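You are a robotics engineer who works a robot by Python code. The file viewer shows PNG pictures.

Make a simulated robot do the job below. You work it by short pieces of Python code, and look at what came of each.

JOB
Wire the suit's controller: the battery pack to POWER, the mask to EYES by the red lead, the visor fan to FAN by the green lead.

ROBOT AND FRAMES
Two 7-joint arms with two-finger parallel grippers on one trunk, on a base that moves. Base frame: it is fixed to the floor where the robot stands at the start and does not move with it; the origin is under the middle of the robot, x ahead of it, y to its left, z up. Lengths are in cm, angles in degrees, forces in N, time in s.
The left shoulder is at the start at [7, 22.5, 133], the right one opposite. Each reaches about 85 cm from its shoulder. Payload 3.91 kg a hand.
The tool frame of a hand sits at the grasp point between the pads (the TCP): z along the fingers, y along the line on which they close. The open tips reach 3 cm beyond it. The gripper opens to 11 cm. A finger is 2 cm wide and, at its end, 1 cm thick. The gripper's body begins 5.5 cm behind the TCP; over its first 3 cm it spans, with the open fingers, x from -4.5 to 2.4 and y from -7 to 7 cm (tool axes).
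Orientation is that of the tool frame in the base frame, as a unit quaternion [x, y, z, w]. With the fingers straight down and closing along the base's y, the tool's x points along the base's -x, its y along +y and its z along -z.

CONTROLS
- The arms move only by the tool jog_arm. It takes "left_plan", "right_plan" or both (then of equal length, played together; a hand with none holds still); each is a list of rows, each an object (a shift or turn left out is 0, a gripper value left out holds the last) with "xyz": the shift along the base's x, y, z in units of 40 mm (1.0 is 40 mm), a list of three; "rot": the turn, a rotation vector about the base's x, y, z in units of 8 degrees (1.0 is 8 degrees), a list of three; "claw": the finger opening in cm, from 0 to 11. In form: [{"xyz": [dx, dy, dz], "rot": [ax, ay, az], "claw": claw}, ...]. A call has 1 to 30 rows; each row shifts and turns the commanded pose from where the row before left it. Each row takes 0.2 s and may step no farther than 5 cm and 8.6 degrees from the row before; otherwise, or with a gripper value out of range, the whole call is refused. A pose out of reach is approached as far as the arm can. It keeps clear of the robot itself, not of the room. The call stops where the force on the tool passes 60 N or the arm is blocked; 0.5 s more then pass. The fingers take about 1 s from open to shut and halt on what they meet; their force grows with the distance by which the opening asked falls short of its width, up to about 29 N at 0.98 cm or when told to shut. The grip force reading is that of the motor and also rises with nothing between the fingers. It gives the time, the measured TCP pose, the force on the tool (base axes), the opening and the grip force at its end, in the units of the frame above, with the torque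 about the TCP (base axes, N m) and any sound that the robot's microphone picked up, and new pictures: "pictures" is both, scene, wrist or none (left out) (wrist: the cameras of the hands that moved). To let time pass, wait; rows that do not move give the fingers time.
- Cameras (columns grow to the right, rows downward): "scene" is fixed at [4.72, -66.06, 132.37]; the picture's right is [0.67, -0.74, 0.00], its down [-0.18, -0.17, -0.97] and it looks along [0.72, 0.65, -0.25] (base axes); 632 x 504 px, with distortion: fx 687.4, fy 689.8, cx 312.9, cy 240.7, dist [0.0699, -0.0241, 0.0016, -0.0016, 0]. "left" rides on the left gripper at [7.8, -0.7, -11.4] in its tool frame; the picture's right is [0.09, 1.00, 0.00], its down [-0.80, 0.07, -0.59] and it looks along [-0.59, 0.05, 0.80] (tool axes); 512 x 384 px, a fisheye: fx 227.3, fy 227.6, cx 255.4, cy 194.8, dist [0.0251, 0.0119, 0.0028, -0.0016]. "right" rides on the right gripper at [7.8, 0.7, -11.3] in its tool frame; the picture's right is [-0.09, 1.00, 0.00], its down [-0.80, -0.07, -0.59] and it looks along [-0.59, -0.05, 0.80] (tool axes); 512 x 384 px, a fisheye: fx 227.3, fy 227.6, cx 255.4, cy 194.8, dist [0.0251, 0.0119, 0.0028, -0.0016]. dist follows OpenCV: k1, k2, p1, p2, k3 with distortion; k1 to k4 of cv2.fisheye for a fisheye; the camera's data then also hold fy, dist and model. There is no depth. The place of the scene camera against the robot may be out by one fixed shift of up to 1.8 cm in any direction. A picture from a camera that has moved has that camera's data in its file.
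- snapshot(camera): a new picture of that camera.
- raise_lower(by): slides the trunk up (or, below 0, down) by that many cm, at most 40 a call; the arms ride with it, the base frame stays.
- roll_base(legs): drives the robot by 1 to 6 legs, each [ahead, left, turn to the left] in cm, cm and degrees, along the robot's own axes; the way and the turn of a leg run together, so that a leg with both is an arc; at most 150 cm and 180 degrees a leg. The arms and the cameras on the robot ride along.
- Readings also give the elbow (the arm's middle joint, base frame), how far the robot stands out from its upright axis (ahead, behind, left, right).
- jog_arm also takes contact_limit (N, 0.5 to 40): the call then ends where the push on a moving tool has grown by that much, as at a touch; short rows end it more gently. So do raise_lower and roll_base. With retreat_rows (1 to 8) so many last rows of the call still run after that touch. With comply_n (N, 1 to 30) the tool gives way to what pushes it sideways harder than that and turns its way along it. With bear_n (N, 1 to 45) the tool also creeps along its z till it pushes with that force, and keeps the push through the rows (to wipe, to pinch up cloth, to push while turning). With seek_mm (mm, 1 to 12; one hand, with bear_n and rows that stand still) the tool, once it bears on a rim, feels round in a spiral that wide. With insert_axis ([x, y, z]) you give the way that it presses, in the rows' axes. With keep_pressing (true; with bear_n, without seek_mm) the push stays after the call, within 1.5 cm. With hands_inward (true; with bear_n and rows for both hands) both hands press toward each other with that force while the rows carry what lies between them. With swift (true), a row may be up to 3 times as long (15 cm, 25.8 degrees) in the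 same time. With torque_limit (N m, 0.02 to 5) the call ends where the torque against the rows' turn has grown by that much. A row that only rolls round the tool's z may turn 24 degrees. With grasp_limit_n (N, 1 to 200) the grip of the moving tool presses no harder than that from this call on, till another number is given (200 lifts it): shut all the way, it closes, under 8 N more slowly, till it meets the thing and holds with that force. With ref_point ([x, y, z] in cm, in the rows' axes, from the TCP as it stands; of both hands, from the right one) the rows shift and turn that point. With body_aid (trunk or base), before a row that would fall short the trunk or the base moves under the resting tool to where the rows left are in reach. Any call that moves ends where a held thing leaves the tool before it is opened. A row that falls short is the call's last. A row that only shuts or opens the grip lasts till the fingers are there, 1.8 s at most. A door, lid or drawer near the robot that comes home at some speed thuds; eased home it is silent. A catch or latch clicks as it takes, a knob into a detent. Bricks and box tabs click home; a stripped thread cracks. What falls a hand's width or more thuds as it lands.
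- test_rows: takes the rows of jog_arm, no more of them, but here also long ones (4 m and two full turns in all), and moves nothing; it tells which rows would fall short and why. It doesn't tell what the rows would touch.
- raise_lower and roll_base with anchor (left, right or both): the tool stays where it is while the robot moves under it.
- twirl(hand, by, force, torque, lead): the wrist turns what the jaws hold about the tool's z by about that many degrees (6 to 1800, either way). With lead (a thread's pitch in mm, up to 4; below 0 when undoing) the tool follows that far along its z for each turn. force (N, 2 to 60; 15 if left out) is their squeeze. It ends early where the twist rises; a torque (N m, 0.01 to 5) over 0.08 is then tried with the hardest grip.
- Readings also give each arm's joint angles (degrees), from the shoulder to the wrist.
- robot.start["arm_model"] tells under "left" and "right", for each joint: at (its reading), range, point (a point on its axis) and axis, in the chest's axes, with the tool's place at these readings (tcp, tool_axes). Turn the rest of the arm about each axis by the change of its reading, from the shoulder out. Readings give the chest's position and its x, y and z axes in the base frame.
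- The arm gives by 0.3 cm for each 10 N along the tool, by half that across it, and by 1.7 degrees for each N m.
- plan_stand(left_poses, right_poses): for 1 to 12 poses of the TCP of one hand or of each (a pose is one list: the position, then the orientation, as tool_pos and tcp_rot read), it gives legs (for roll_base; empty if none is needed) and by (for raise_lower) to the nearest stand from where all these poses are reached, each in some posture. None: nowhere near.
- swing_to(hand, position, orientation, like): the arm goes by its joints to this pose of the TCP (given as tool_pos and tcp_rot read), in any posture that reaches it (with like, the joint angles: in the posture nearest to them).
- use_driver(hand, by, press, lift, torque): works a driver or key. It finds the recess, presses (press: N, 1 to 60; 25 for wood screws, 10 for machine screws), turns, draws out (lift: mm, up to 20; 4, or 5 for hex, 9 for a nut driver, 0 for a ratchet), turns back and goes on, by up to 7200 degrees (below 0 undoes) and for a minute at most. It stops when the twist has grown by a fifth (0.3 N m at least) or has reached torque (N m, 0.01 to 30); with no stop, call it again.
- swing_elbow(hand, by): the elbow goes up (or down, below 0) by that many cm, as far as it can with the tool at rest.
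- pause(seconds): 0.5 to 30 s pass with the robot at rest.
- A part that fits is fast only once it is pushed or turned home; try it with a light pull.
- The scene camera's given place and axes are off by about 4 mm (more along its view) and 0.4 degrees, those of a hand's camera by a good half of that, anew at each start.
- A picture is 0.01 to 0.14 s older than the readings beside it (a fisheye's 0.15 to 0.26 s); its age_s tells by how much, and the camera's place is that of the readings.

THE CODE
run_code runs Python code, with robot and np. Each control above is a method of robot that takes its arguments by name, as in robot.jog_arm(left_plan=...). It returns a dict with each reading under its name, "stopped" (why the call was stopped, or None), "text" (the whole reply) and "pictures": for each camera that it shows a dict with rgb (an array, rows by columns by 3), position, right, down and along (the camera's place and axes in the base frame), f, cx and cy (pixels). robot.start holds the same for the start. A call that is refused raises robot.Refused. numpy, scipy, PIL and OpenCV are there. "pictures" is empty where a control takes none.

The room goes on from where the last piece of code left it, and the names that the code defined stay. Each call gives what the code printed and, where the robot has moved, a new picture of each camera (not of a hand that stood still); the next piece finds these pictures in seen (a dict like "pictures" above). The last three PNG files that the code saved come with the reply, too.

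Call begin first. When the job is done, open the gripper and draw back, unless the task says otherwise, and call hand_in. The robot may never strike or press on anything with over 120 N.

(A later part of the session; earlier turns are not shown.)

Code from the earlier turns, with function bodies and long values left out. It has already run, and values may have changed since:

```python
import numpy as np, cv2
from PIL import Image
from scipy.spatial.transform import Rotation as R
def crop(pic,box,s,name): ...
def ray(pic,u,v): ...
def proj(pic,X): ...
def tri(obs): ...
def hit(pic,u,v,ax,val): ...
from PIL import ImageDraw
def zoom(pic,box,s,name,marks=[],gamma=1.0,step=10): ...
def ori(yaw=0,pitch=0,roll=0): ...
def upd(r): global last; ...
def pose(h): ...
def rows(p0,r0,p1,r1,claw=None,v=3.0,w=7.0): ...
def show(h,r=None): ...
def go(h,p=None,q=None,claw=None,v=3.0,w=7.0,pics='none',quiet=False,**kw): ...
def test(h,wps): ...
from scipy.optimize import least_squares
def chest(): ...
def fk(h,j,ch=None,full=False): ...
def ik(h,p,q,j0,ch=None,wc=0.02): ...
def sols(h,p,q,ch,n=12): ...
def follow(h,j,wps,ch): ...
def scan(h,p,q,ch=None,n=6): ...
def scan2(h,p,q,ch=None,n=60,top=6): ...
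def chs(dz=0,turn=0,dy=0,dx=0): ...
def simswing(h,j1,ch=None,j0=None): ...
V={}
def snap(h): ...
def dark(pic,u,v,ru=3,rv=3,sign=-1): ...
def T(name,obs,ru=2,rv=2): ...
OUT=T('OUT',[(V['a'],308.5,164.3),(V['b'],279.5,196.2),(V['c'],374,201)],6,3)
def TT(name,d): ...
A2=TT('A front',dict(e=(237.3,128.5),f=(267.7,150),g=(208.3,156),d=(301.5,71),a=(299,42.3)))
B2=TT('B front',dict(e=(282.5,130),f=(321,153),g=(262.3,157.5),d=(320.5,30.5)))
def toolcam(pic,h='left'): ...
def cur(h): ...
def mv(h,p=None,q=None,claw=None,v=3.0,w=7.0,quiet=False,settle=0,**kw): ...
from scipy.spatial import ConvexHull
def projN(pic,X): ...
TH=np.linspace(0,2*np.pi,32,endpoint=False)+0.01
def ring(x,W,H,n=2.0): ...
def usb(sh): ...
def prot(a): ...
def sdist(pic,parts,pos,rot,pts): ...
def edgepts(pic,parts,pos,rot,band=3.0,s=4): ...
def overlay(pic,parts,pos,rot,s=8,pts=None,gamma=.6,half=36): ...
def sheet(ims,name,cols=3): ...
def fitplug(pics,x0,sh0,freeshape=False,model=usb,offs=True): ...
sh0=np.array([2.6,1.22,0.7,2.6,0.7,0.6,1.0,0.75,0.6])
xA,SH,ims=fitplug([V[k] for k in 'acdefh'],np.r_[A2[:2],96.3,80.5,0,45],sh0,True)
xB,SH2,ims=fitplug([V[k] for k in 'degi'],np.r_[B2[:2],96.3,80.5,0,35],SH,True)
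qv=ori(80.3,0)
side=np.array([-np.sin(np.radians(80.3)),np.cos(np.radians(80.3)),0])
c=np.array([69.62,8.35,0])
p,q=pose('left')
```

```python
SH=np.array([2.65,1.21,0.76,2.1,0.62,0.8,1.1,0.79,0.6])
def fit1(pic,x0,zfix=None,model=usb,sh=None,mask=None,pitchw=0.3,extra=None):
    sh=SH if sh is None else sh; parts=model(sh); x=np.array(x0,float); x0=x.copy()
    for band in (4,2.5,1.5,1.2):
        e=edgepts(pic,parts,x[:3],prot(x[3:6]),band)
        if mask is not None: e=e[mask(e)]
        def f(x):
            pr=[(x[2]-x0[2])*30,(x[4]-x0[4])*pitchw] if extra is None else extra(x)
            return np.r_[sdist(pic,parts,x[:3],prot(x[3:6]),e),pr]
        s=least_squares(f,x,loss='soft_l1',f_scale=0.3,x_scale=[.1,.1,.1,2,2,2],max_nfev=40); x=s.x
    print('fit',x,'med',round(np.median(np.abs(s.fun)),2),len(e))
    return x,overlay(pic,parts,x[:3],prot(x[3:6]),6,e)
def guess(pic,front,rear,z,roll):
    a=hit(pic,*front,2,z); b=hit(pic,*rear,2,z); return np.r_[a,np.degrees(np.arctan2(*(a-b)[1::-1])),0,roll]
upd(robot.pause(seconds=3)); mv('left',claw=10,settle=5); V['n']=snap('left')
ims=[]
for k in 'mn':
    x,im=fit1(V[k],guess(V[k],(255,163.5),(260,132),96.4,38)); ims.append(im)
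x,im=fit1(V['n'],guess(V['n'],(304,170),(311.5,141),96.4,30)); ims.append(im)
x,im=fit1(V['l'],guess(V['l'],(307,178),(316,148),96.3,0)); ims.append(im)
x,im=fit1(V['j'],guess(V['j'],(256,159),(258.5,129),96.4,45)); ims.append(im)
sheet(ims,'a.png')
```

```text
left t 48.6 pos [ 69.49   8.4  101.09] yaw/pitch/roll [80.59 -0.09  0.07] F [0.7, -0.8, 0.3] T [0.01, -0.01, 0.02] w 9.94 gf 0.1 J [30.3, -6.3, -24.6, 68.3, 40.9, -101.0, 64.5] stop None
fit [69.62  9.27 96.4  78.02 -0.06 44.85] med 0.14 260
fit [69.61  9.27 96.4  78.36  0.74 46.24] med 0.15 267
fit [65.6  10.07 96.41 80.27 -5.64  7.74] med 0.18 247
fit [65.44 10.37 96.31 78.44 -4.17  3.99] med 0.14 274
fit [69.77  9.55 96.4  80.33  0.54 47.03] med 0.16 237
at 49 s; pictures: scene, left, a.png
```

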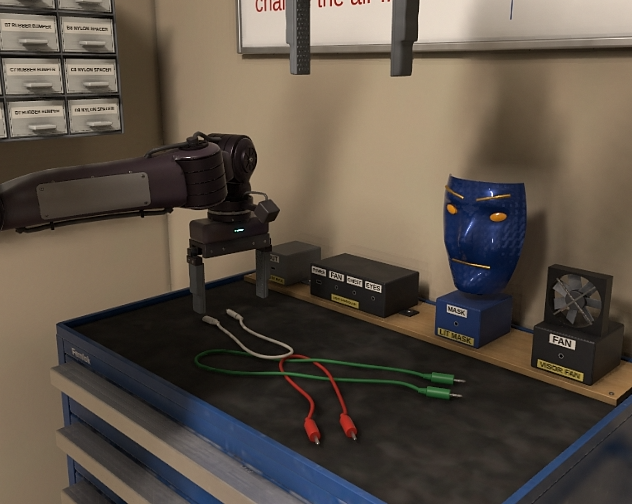

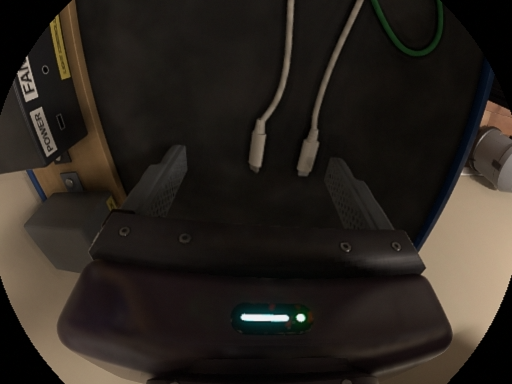

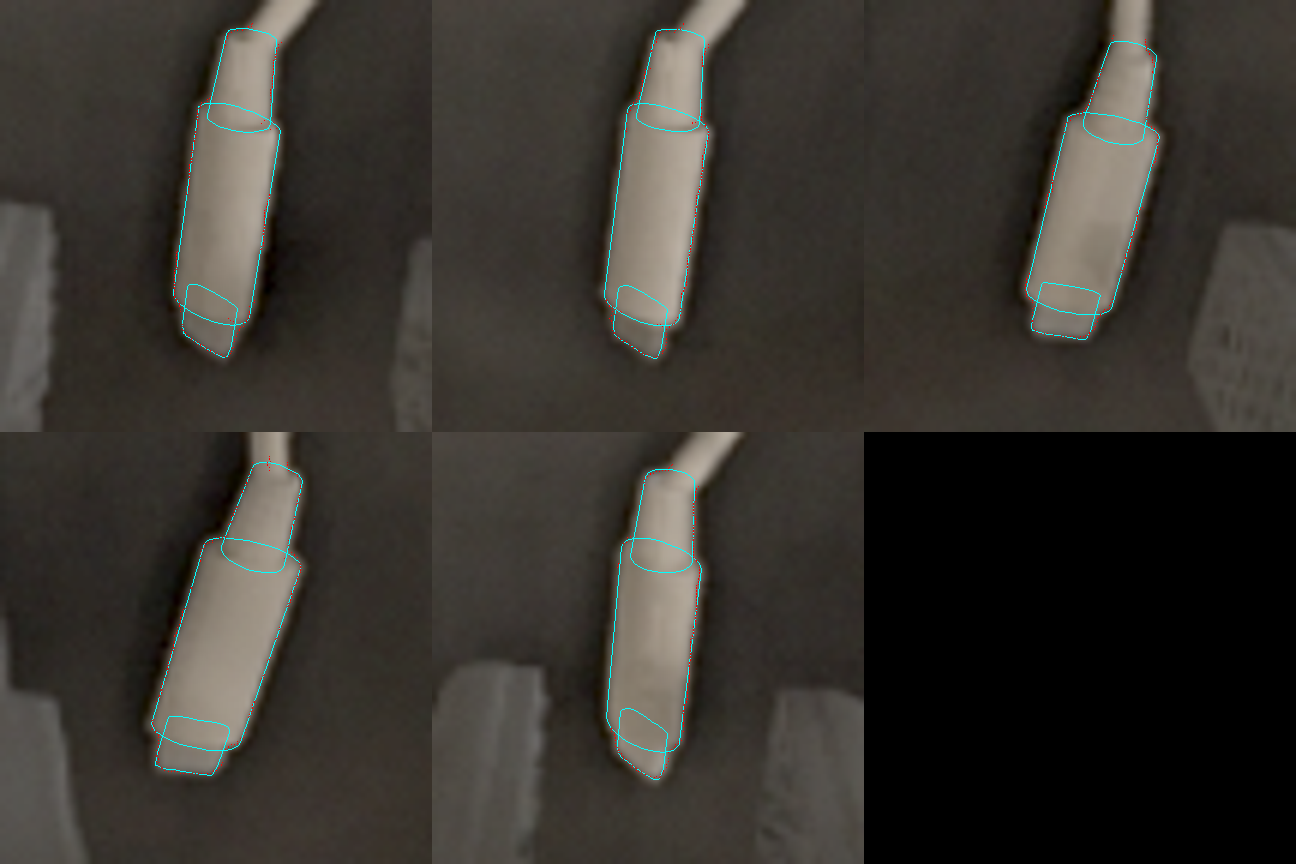

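```python
def hd(y): return np.array([np.cos(np.radians(y)),np.sin(np.radians(y)),0])
qB=ori(80,6); G=np.array([65.56,10.15,96.35])-1.45*hd(80)
pB=G-qB.apply([0,0,2.6]); pB[2]=99.12; print(pB)
mv('left',pB+[0,0,2],qB,claw=3.0,settle=3)
r=mv('left',pB,qB,v=0.3,contact_limit=3,settle=2)
V['o']=snap('left'); zoom(V['o'],(205,115,315,205),9,'a.png',gamma=.6)
```

```text
[65.26  8.45 99.12]
left t 50.6 pos [ 65.32   8.63 100.77] yaw/pitch/roll [79.85  5.93  0.12] F [-0.3, -0.1, 0.2] T [-0.02, -0.02, 0.02] w 8.12 gf 0.3 J [26.3, 1.2, -37.1, 78.2, 44.2, -105.6, 69.7] stop None
left t 52.1 pos [ 65.29   8.38 100.09] yaw/pitch/roll [79.85  5.77  0.11] F [-0.4, 0.2, 1.9] T [-0.01, -0.02, 0.0] w 5.69 gf 0.1 J [25.7, 0.5, -36.5, 77.3, 44.2, -104.2, 69.4] stop stopped in row 5 (left hand): the force on the tool changed by as much as was asked; the commanded pose now lies on the row's line, as far along as the tool got
   >> stopped in row 5 (left hand): the force on the tool changed by as much as was asked; the commanded pose now lies on the row's line, as far along as the tool got
at 53 s; pictures: scene, left, a.png
```

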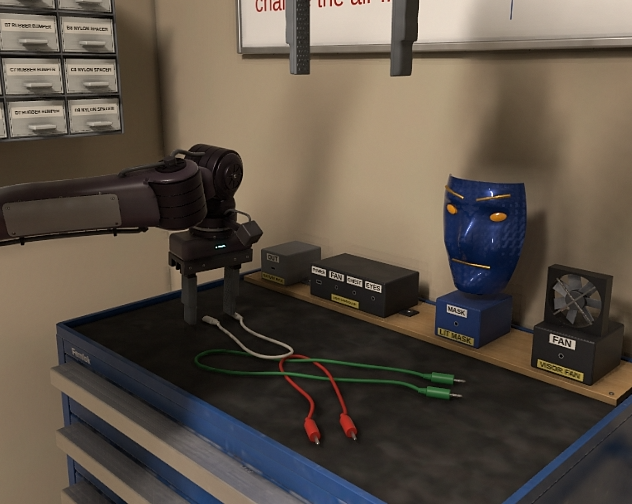

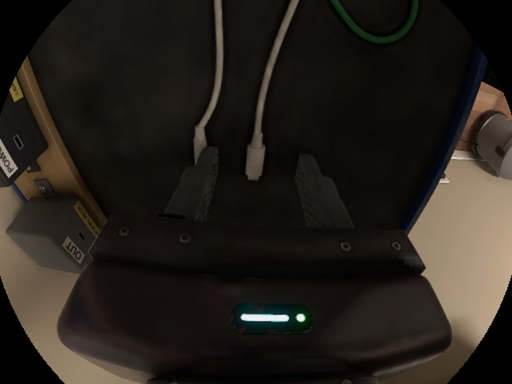

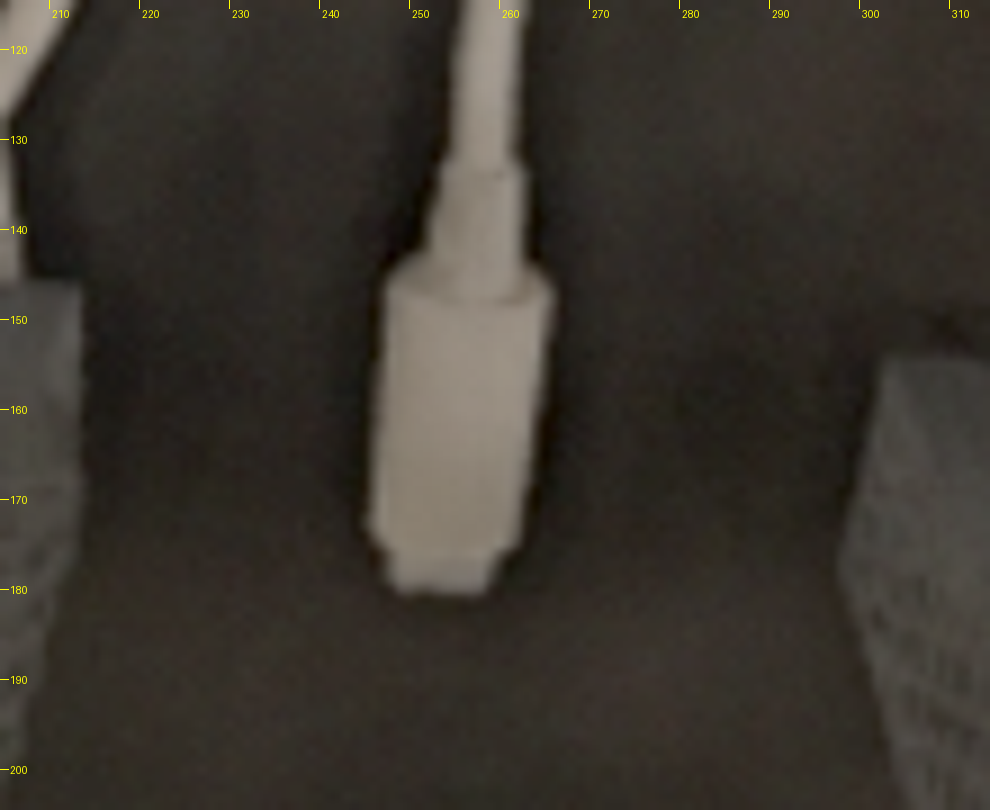

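```python
mv('left',pB+[0,0,2],qB,grasp_limit_n=200)
mv('left',claw=2.6,settle=3)
r=mv('left',pB,qB,v=0.3,contact_limit=3,settle=2)
V['o']=snap('left'); zoom(V['o'],(175,115,315,205),8,'a.png',gamma=.6)
x,im=fit1(V['o'],guess(V['o'],(253,181),(256.5,152),96.33,0)); im.save('b.png')
```

```text
left t 54.8 pos [ 65.38   8.38 101.18] yaw/pitch/roll [79.92  6.52 -0.08] F [-0.6, -0.3, -1.2] T [0.01, -0.01, 0.02] w 2.99 gf 0.0 J [26.7, 1.5, -37.8, 78.5, 44.3, -106.1, 70.3] stop None
left t 55.7 pos [ 65.38   8.36 101.18] yaw/pitch/roll [79.74  6.3  -0.33] F [0.5, -0.4, 0.2] T [-0.01, -0.02, -0.01] w 2.58 gf 0.1 J [26.4, 1.5, -37.6, 78.7, 44.3, -105.9, 70.1] stop None
left t 57.7 pos [65.26  8.3  99.19] yaw/pitch/roll [79.9   6.3  -0.34] F [0.0, -0.7, -0.5] T [0.01, 0.02, 0.0] w 2.58 gf 0.0 J [24.9, 0.0, -36.1, 76.3, 44.2, -102.3, 69.3] stop None
fit [65.61 10.   96.7  80.24 -8.1   0.82] med 0.19 253
at 58 s; pictures: scene, left, a.png, b.png
```

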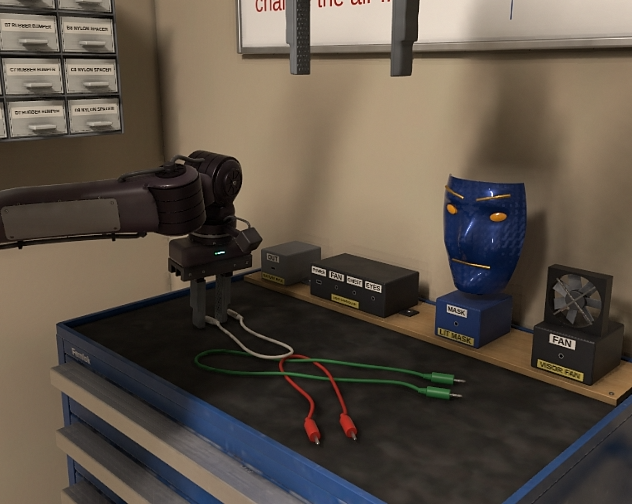

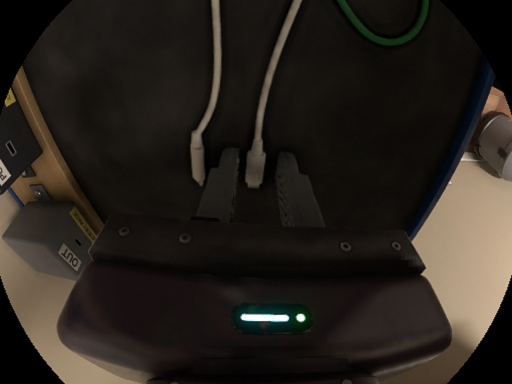

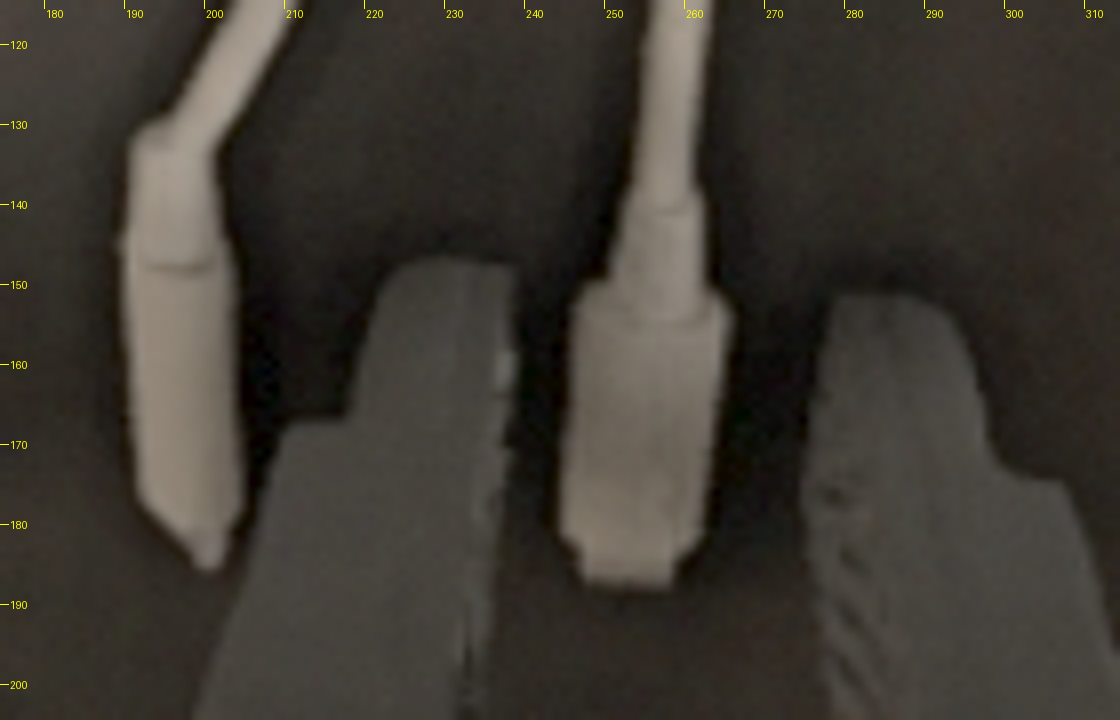

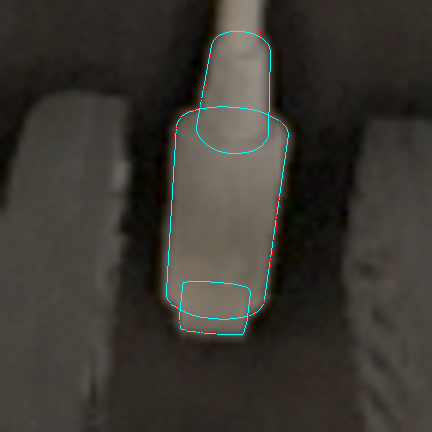

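```python
mv('left',claw=0,settle=3,grasp_limit_n=7)
mv('left',claw=0,settle=4,grasp_limit_n=200)
V['p']=snap('left')
p,q=cur('left'); mv('left',p+[0,0,4],q,v=1,settle=2)
V['q']=snap('left'); zoom(V['p'],(205,115,315,205),8,'a.png',gamma=.6); zoom(V['q'],(205,115,315,205),8,'b.png',gamma=.6)
```

```text
left t 60.1 pos [65.31  8.27 99.2 ] yaw/pitch/roll [79.77  6.42  0.17] F [0.4, -0.2, -0.2] T [0.0, 0.04, -0.02] w 1.08 gf 10.4 J [25.3, -0.1, -36.3, 75.8, 44.1, -102.6, 69.4] stop None
left t 61.2 pos [65.28  8.32 99.16] yaw/pitch/roll [79.68  6.03 -0.11] F [1.6, -1.7, 0.6] T [0.03, 0.01, 0.02] w 1.08 gf 25.9 J [24.9, -0.1, -36.0, 76.2, 44.2, -102.2, 69.1] stop None
left t 62.5 pos [ 65.32   8.46 103.17] yaw/pitch/roll [79.68  6.03 -0.11] F [0.9, -0.4, -0.5] T [0.02, 0.03, -0.04] w 1.08 gf 25.2 J [27.8, 3.1, -38.9, 81.5, 44.1, -109.6, 71.2] stop None
at 63 s; pictures: scene, left, a.png, b.png
```

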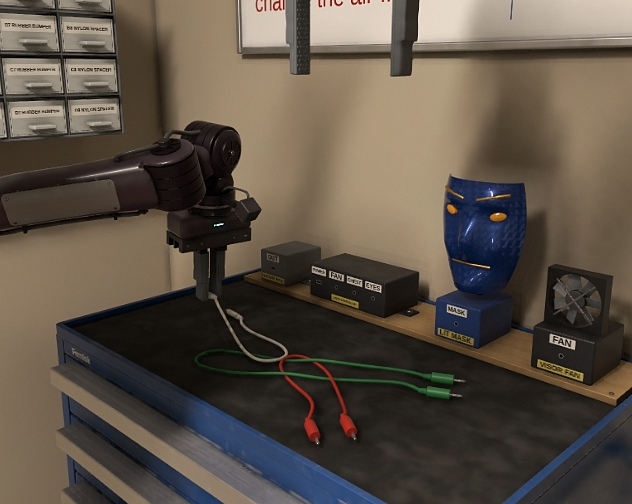

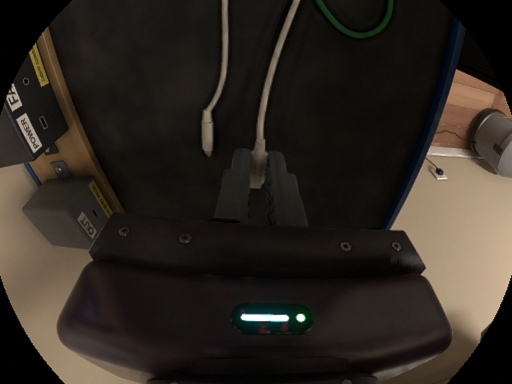

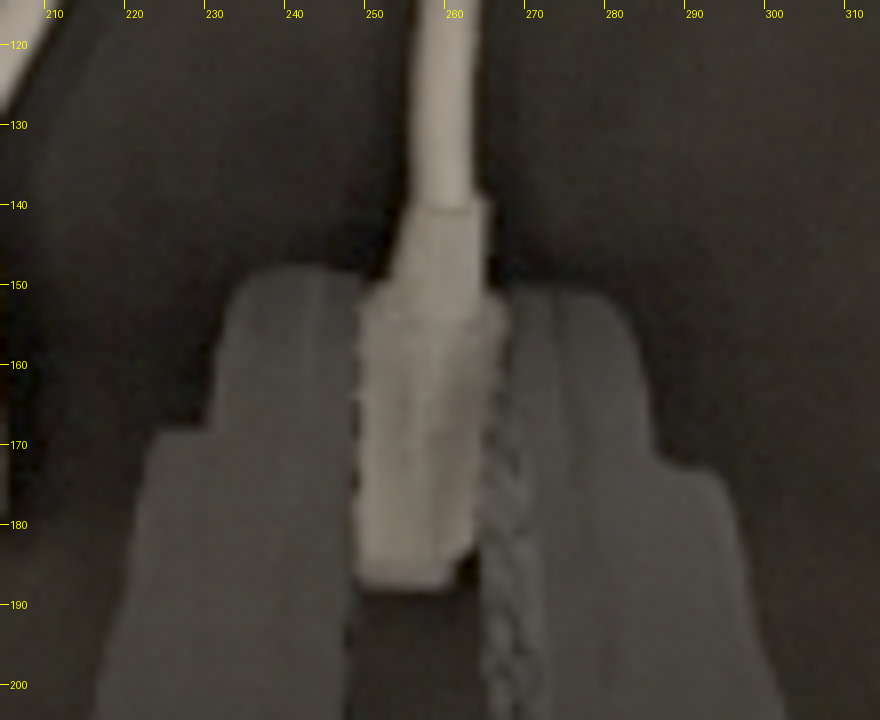

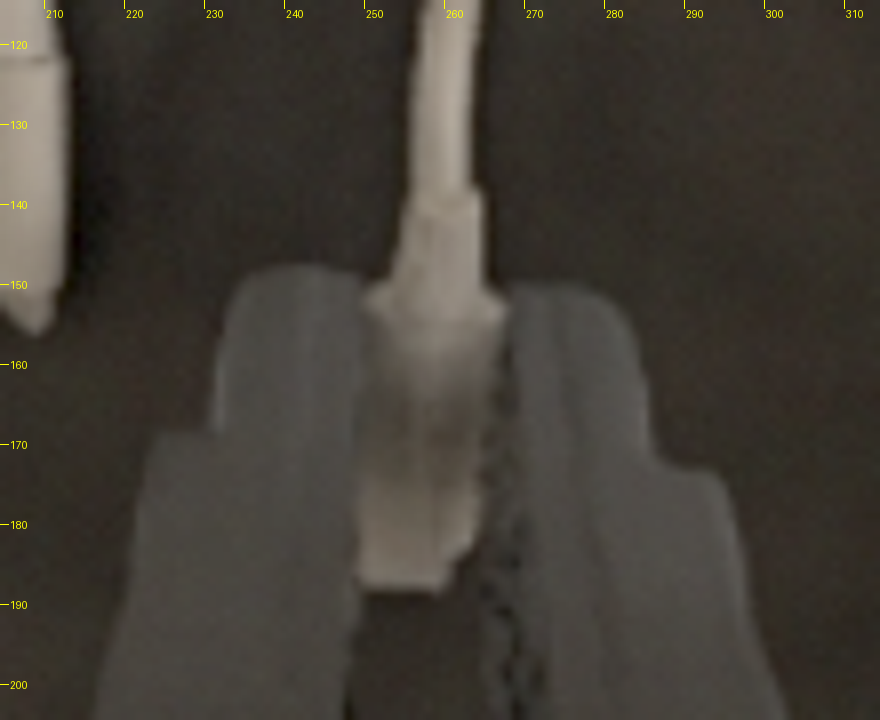

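```python
t=test('left',[((69,13,104),ori(40,9)),((74,13.4,103),ori(0,12)),((80.5,13.4,102.5),ori(0,12))])
if 'every row' in t['text']:
    mv('left',(69,13,104),ori(40,9),v=1,w=4); mv('left',(74,13.4,103),ori(0,12),v=1,w=4,settle=2)
    V['r']=snap('left'); zoom(V['r'],(205,115,315,225),8,'a.png',gamma=.6)
    sc=snap('scene'); zoom(sc,(190,240,310,340),9,'b.png',gamma=.7)
```

```text
5 every row is in reach
left t 65.5 pos [ 69.05  12.9  103.84] yaw/pitch/roll [39.86  9.28 -0.32] F [-0.1, -0.2, 0.2] T [-0.01, 0.02, -0.05] w 1.08 gf 25.7 J [24.9, 3.0, -26.3, 83.9, 25.7, -101.7, 38.3] stop None
left t 68.1 pos [ 74.03  13.29 102.96] yaw/pitch/roll [ 0.1  12.29 -0.13] F [-0.2, -0.3, -0.6] T [0.03, 0.0, 0.0] w 1.08 gf 25.6 J [26.6, -3.1, -11.9, 76.3, 4.7, -90.8, 7.6] stop None
at 68 s; pictures: scene, left, a.png, b.png
```

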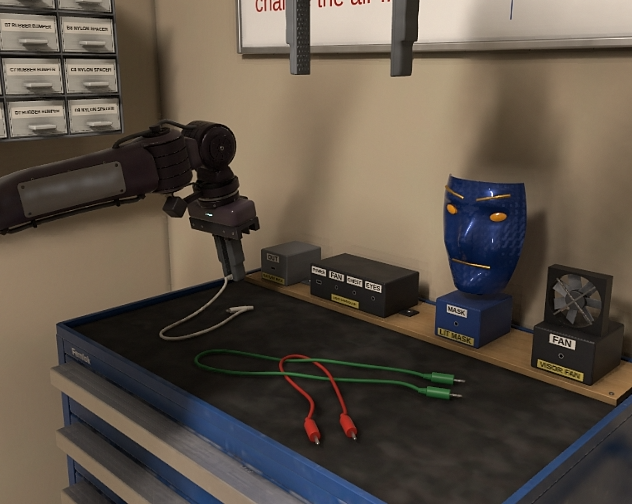

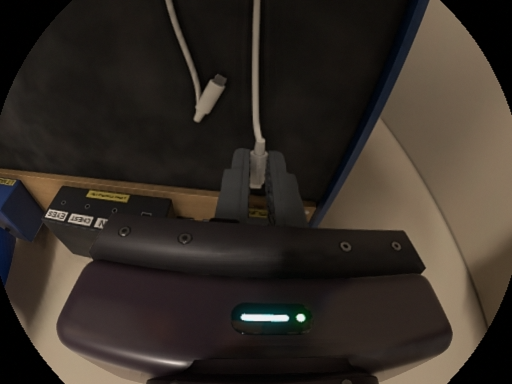

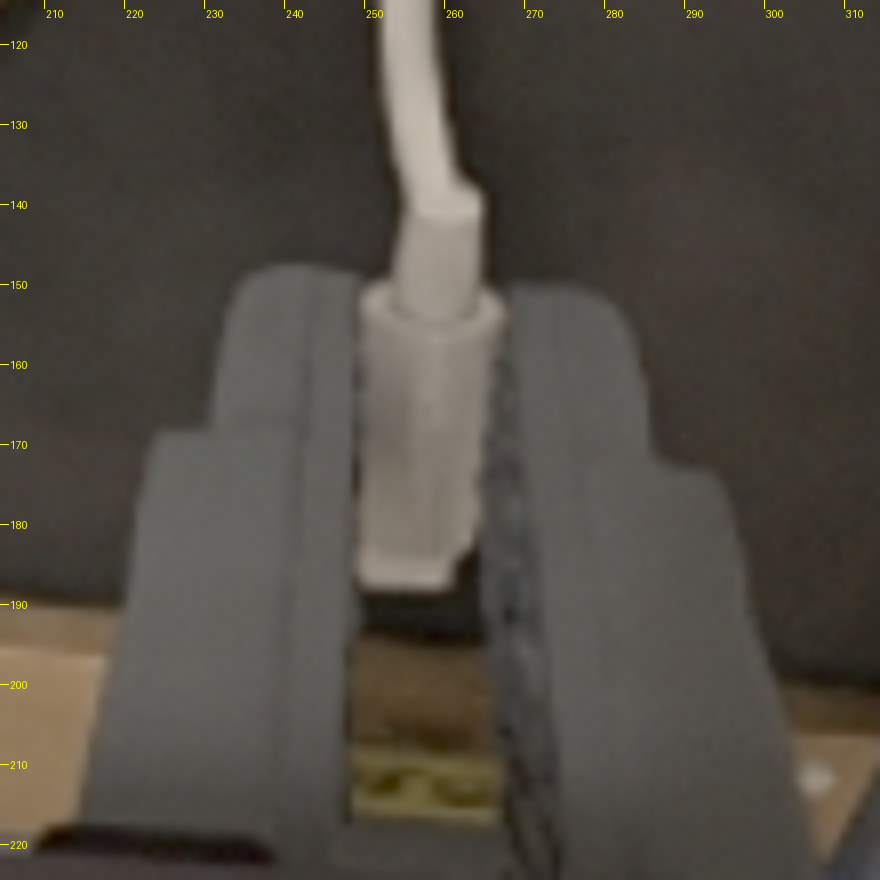

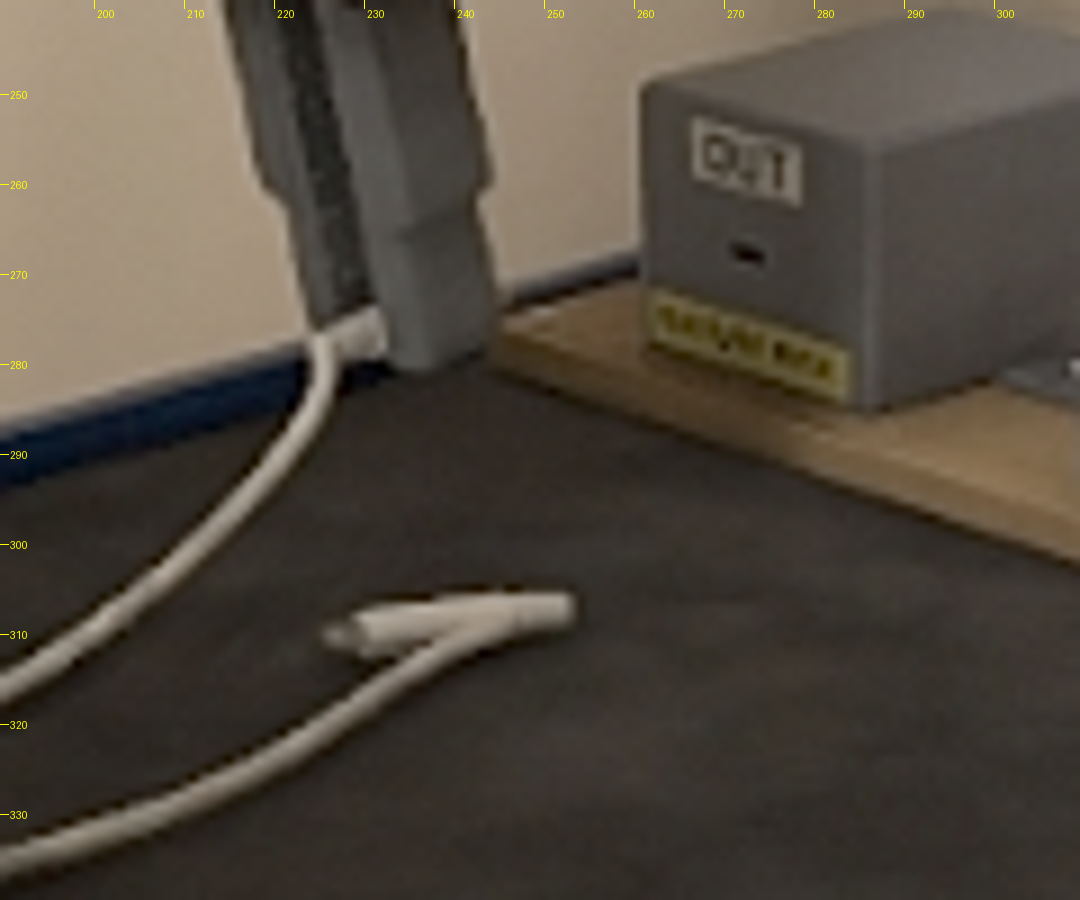

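```python
show('right')
for tgt,q,j0 in (((66,-16,110),ori(30,20),[100,20,-120,75,-55,0,110]),((66,-18,110),ori(0,20),[28,18,-13,72,-46,-64,56])):
    j,e,m=ik('right',np.array(tgt,float),q,np.array(j0,float),wc=0.005); print(j,e,m); simswing('right',j)
j,e,m=ik('right',np.array([74,1,102.]),ori(80,40),np.array([91,2,-110,65,-57,13,78.]),wc=0.005); print(j,e,m,fk('right',j,None,True)[2][3:])
```

```text
right t 68.1 pos [ 55.92 -24.57 135.16] yaw/pitch/roll [ 0.11 -0.11  0.  ] F [0.3, 0.8, 0.3] T [0.0, 0.01, 0.04] w 11.0 gf 0.1 J [-21.5, 140.9, 39.6, 111.5, -75.3, 44.8, 145.2] stop None
[  88.56   46.98 -100.62  101.25  -60.2   -11.13  111.84] 0.000530533638104762 23.796087663595046
  el [ 30. -40. 163.] w5 [ 51. -22. 160.] w6 [ 55. -25. 154.] tcp [ 55. -25. 135.]
  el [ 24. -45. 161.] w5 [ 50. -33. 160.] w6 [ 54. -36. 155.] tcp [ 56. -35. 136.]
  el [ 20. -49. 156.] w5 [ 48. -42. 157.] w6 [ 51. -44. 151.] tcp [ 56. -41. 133.]
  el [ 19. -52. 149.] w5 [ 47. -47. 151.] w6 [ 50. -48. 145.] tcp [ 56. -44. 127.]
  el [ 21. -53. 143.] w5 [ 49. -47. 145.] w6 [ 52. -47. 138.] tcp [ 58. -41. 121.]
  el [ 25. -52. 139.] w5 [ 52. -44. 139.] w6 [ 55. -42. 132.] tcp [ 60. -35. 116.]
  el [ 30. -50. 137.] w5 [ 56. -37. 136.] w6 [ 58. -34. 129.] tcp [ 63. -27. 112.]
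  el [ 36. -47. 137.] w5 [ 58. -29. 135.] w6 [ 60. -26. 128.] tcp [ 64. -20. 111.]
  el [ 42. -43. 141.] w5 [ 59. -21. 135.] w6 [ 60. -19. 128.] tcp [ 66. -16. 110.]
[ 11.57   3.83 -11.78 107.61  12.68 -98.8   -0.19] 0.00027222215559281866 16.200982392234025
  el [ 30. -40. 163.] w5 [ 51. -22. 160.] w6 [ 55. -25. 154.] tcp [ 55. -25. 135.]
  el [ 27. -47. 158.] w5 [ 51. -32. 158.] w6 [ 55. -33. 153.] tcp [ 62. -30. 135.]
  el [ 24. -51. 150.] w5 [ 50. -40. 154.] w6 [ 55. -39. 149.] tcp [ 67. -35. 135.]
  el [ 22. -53. 142.] w5 [ 49. -45. 147.] w6 [ 55. -43. 143.] tcp [ 71. -41. 134.]
  el [ 21. -51. 133.] w5 [ 48. -46. 139.] w6 [ 55. -43. 137.] tcp [ 73. -45. 130.]
  el [ 21. -47. 125.] w5 [ 49. -43. 131.] w6 [ 56. -40. 131.] tcp [ 73. -46. 124.]
  el [ 23. -41. 118.] w5 [ 50. -37. 126.] w6 [ 57. -35. 127.] tcp [ 71. -42. 117.]
  el [ 25. -33. 114.] w5 [ 52. -28. 123.] w6 [ 59. -27. 126.] tcp [ 69. -32. 111.]
  el [ 28. -24. 113.] w5 [ 53. -18. 124.] w6 [ 60. -18. 128.] tcp [ 66. -18. 110.]
[ 70.94  17.34 -92.9   54.08 -43.22  18.23  48.14] 0.00014593923856295944 40.34083684189491 [array([ 47.26, -29.53, 131.91]), array([ 69.57, -14.05, 123.02]), array([ 71.88, -11.03, 116.55]), array([ 72.49,  -7.54, 112.34])]
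at 68 s; pictures: none, as the robot has not moved
```

```python
r=upd(robot.swing_to(hand='right',position=[64,-16,113],orientation=list(ori(30,20).as_quat()),like=[88.,47,-100,101,-60,-11,112])); show('right',r)
t=test('right',[((71,-3,106),ori(85,40)),((72,2,103),ori(85,42))])
if 'every row' in t['text']:
    mv('right',(71,-3,106),ori(85,40),v=2,w=6); mv('right',(72,2,103),ori(85,42),v=1,settle=2)
    V['s']=snap('right'); zoom(V['s'],(150,150,310,240),8,'a.png',gamma=.6)
    V['t']=snap('left'); show('left')
```

```text
right t 73.5 pos [ 63.98 -15.96 112.94] yaw/pitch/roll [29.8  19.95  0.18] F [-0.8, -0.2, 1.0] T [-0.01, 0.02, 0.0] w 11.0 gf 0.1 J [88.8, 50.6, -94.7, 108.6, -66.8, -11.7, 116.0] stop None
4 every row is in reach
right t 76.5 pos [ 71.    -2.82 106.03] yaw/pitch/roll [85.02 40.16 -0.16] F [0.8, -0.6, -0.2] T [0.01, -0.02, 0.01] w 11.0 gf 0.1 J [78.8, 30.0, -100.0, 72.8, -40.9, 21.2, 52.7] stop None
right t 78.8 pos [ 72.06   1.82 103.13] yaw/pitch/roll [84.96 42.06 -0.23] F [-0.6, -0.4, -0.3] T [0.01, -0.03, -0.04] w 11.0 gf 0.0 J [74.7, 20.9, -99.8, 62.6, -37.7, 22.1, 51.6] stop None
left t 78.8 pos [ 74.05  13.52 102.92] yaw/pitch/roll [-0.13 12.06 -0.1 ] F [0.2, 0.3, 0.7] T [-0.01, 0.0, 0.01] w 1.08 gf 25.5 J [26.4, -3.1, -11.7, 76.4, 3.7, -90.7, 8.0] stop None
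at 79 s; pictures: scene, right, a.png
```

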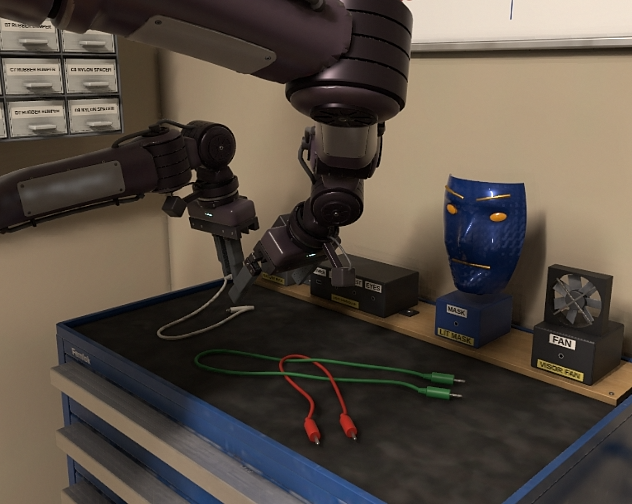

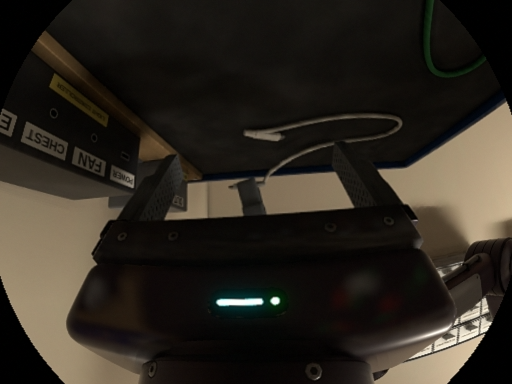

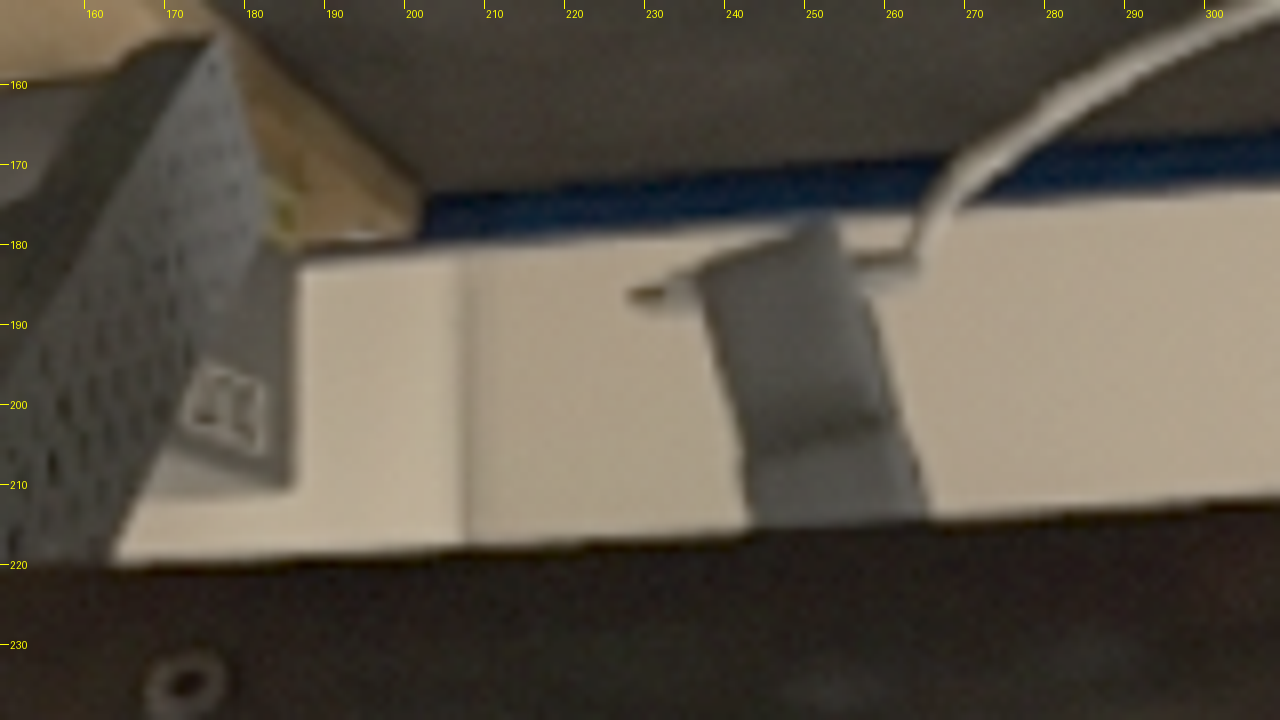

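```python
p,q=pose('left')
a=hit(V['s'],227.7,186.4,1,13.4); b=hit(V['s'],264,183.3,1,13.4); print(a,b,np.degrees(np.arctan2(a[2]-b[2],a[0]-b[0])), q.inv().apply(a-p), q.inv().apply(b-p))
mv('right',(72,0.5,104.5),ori(85,28),v=1,settle=2)
V['u']=snap('right'); u,v=proj(V['u'],(a+b)/2).astype(int); zoom(V['u'],(u-40,v-25,u+40,v+25),14,'a.png',gamma=.6,step=5)
```

```text
[76.92 13.4  99.81] [72.65 13.4  99.84] -0.44534685448163364 [-2.16 -0.11  3.64] [ 2.02 -0.12  2.72]
right t 80.7 pos [ 71.97   0.47 104.68] yaw/pitch/roll [85.   28.03  0.08] F [0.6, -1.3, 0.2] T [-0.01, -0.02, 0.03] w 11.0 gf 0.0 J [82.8, 16.3, -105.2, 62.8, -48.2, 17.8, 56.8] stop None
at 81 s; pictures: scene, right, a.png
```

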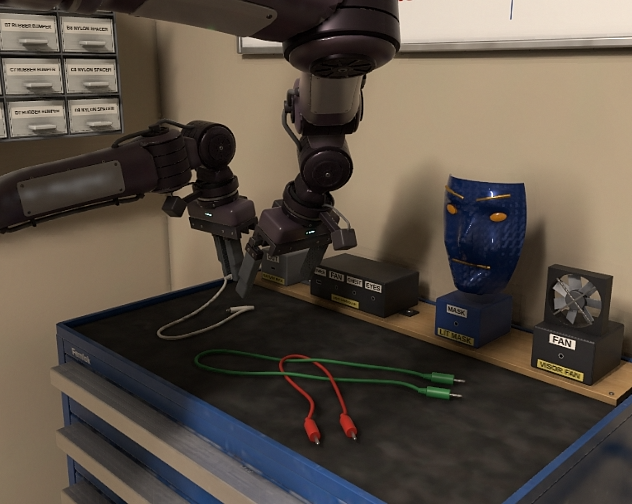

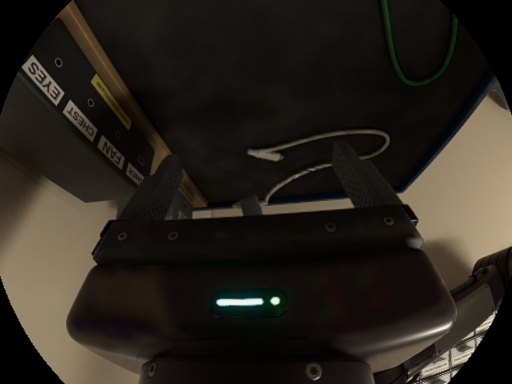

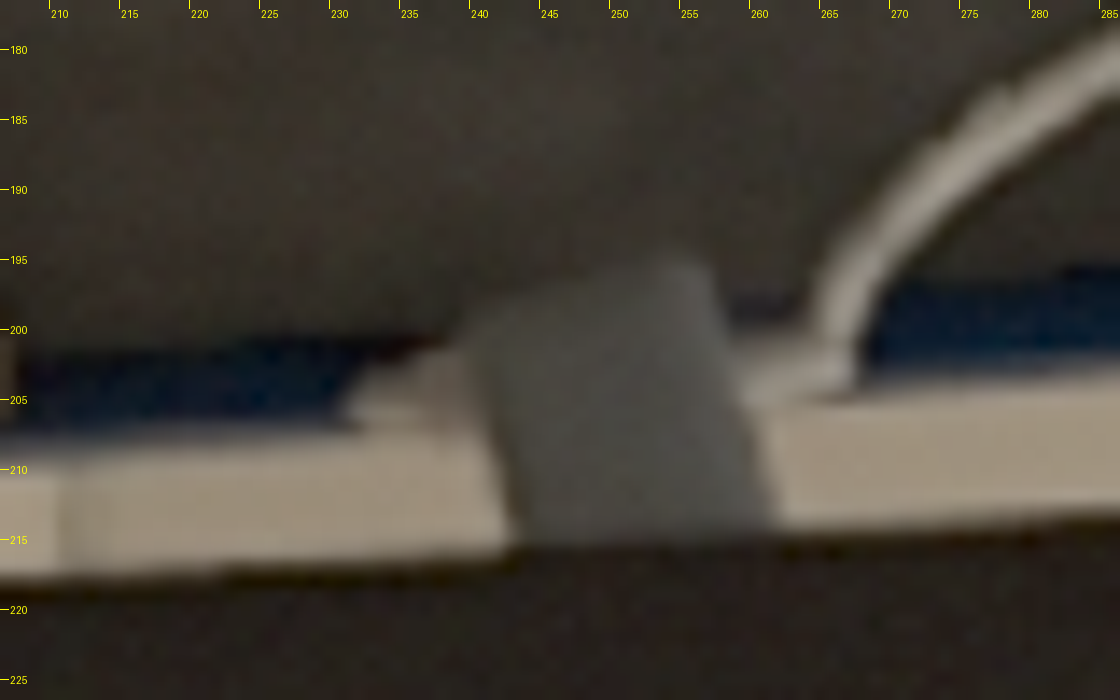

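```python
mv('right',(72,2,103.5),ori(58,40),v=1,w=5)
YAW=-2.5
tl=toolcam(V['t']); tipT=hit(tl,255,187.3,2,3.2); print('tip in tool',tipT)
qI=ori(YAW,12.5); n=hd(YAW); lat=hd(YAW+90)
def tcp_for(tip,q,tT): return np.array(tip)-q.apply(tT)
mv('left',tcp_for(OUT-1.5*n+[0,0,-0.5],qI,tipT),qI,v=1,w=3,settle=2)
V['v']=snap('left')
r=mv('left',tcp_for(OUT+0.6*n+[0,0,-0.5],qI,tipT),qI,v=0.1,contact_limit=1.5)
p,q=pose('left'); print('tip',p+q.apply(tipT))
V['w']=snap('left'); V['x']=snap('right')
zoom(V['v'],(225,165,290,220),14,'a.png',[OUT],gamma=.6,step=5); zoom(V['w'],(225,165,290,220),14,'b.png',[OUT],gamma=.6,step=5)
u,v=proj(V['x'],OUT).astype(int); zoom(V['x'],(u-30,v-25,u+50,v+25),14,'c.png',[OUT],gamma=.6,step=5)
```

```text
right t 82.4 pos [ 71.76   2.05 103.63] yaw/pitch/roll [58.31 39.86 -0.3 ] F [-0.3, -0.6, -0.4] T [0.01, 0.02, -0.02] w 11.0 gf 0.0 J [71.1, 26.7, -95.3, 79.0, -33.0, -6.5, 75.3] stop None
tip in tool [-2.22  0.17  3.2 ]
left t 84.0 pos [ 78.02  13.7  102.36] yaw/pitch/roll [-2.46 12.99 -0.3 ] F [0.4, -0.2, -1.3] T [0.02, 0.02, 0.01] w 1.08 gf 25.6 J [33.8, -4.5, -8.8, 63.8, 1.7, -84.9, 5.6] stop None
left t 89.0 pos [ 80.1   13.56 102.25] yaw/pitch/roll [-2.46 12.99 -0.3 ] F [0.7, -0.2, 0.6] T [-0.02, 0.0, -0.05] w 1.08 gf 25.7 J [38.7, -5.1, -8.1, 56.3, 1.6, -82.3, 5.6] stop None
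tip [82.98 13.6  99.63]
at 89 s; pictures: scene, right, left, a.png, b.png, c.png
```

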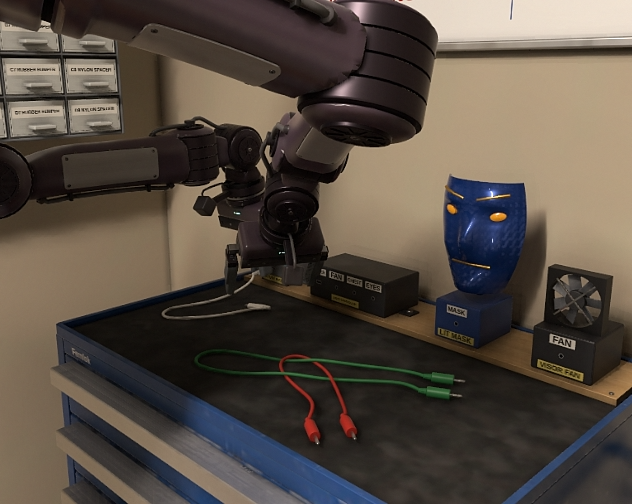

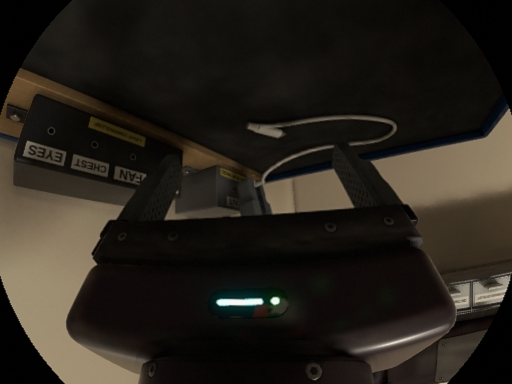

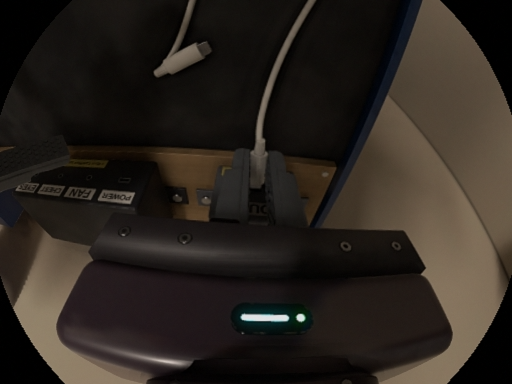

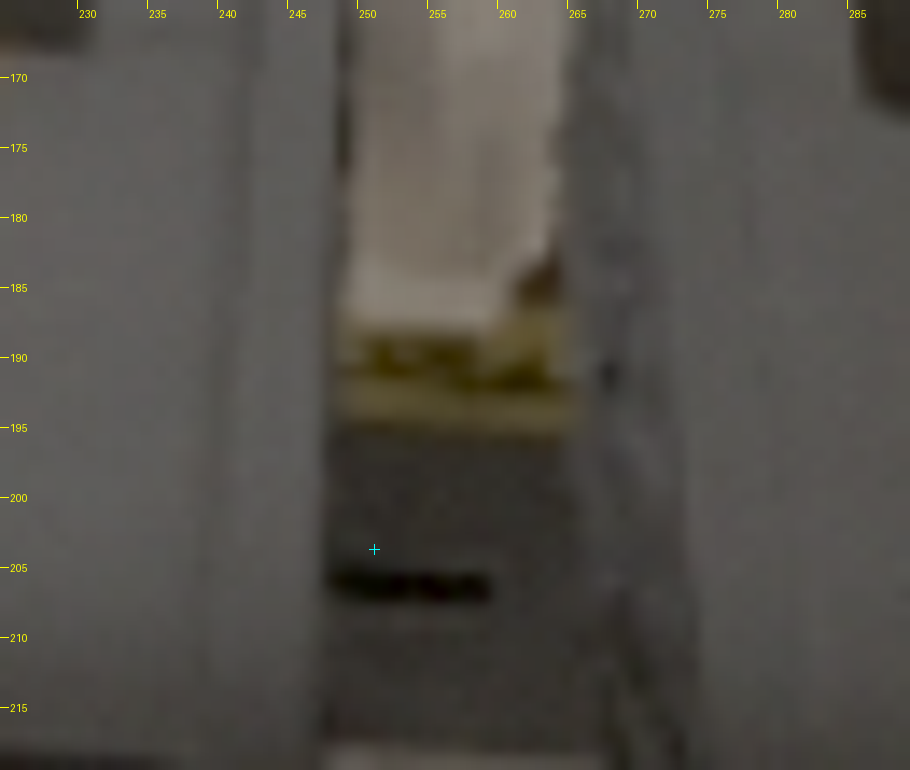

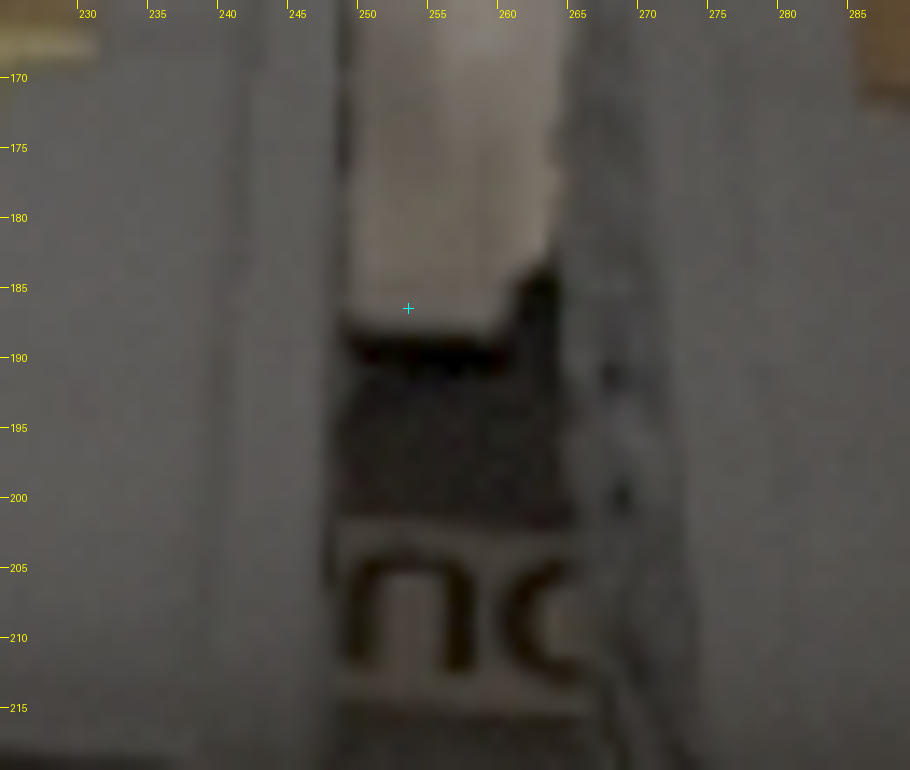

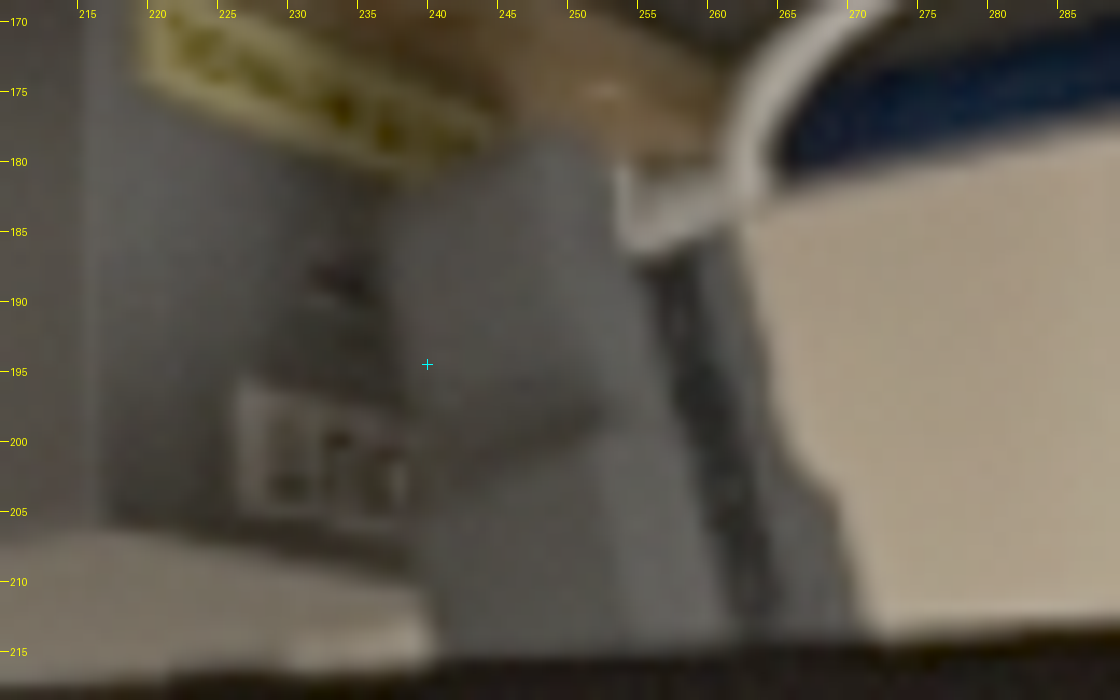

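```python
OUTobs=dict(a=(308.6,164.4),b=(279.3,196.4),c=(373.9,201.4),v=(253.6,206.4),w=(255,189.3),x=(233.5,188.5))
TT('OUT',OUTobs); TT('OUT',{k:OUTobs[k] for k in 'bvwx'}); TT('OUT',{k:OUTobs[k] for k in 'abcvw'})
ims=[]
zoom(V['w'],(0,150,160,230),8,'a.png',gamma=.5)
zoom(V['x'],(0,100,170,200),8,'b.png',gamma=.5)
zoom(V['e'],(0,40,150,230),5,'c.png',gamma=.5)
```

```text
OUT [83.48 13.88 99.4 ] [array([0.2, 0.2]), array([-0.1, -2.3]), array([-4.1, -1.3]), array([ 0.5, -0.8]), array([1.7, 0.4]), array([1.6, 3.2])]
OUT [83.78 13.85 99.18] [array([-1. , -3.1]), array([ 0. , -0.6]), array([1.1, 1. ]), array([-0.3,  2. ])]
OUT [82.79 13.77 99.91] [array([1.2, 0.8]), array([-0.1, -0.3]), array([-1.1,  0.6]), array([-0.7, -1.1]), array([ 0.4, -0.7])]
at 89 s; pictures: a.png, b.png, c.png
```

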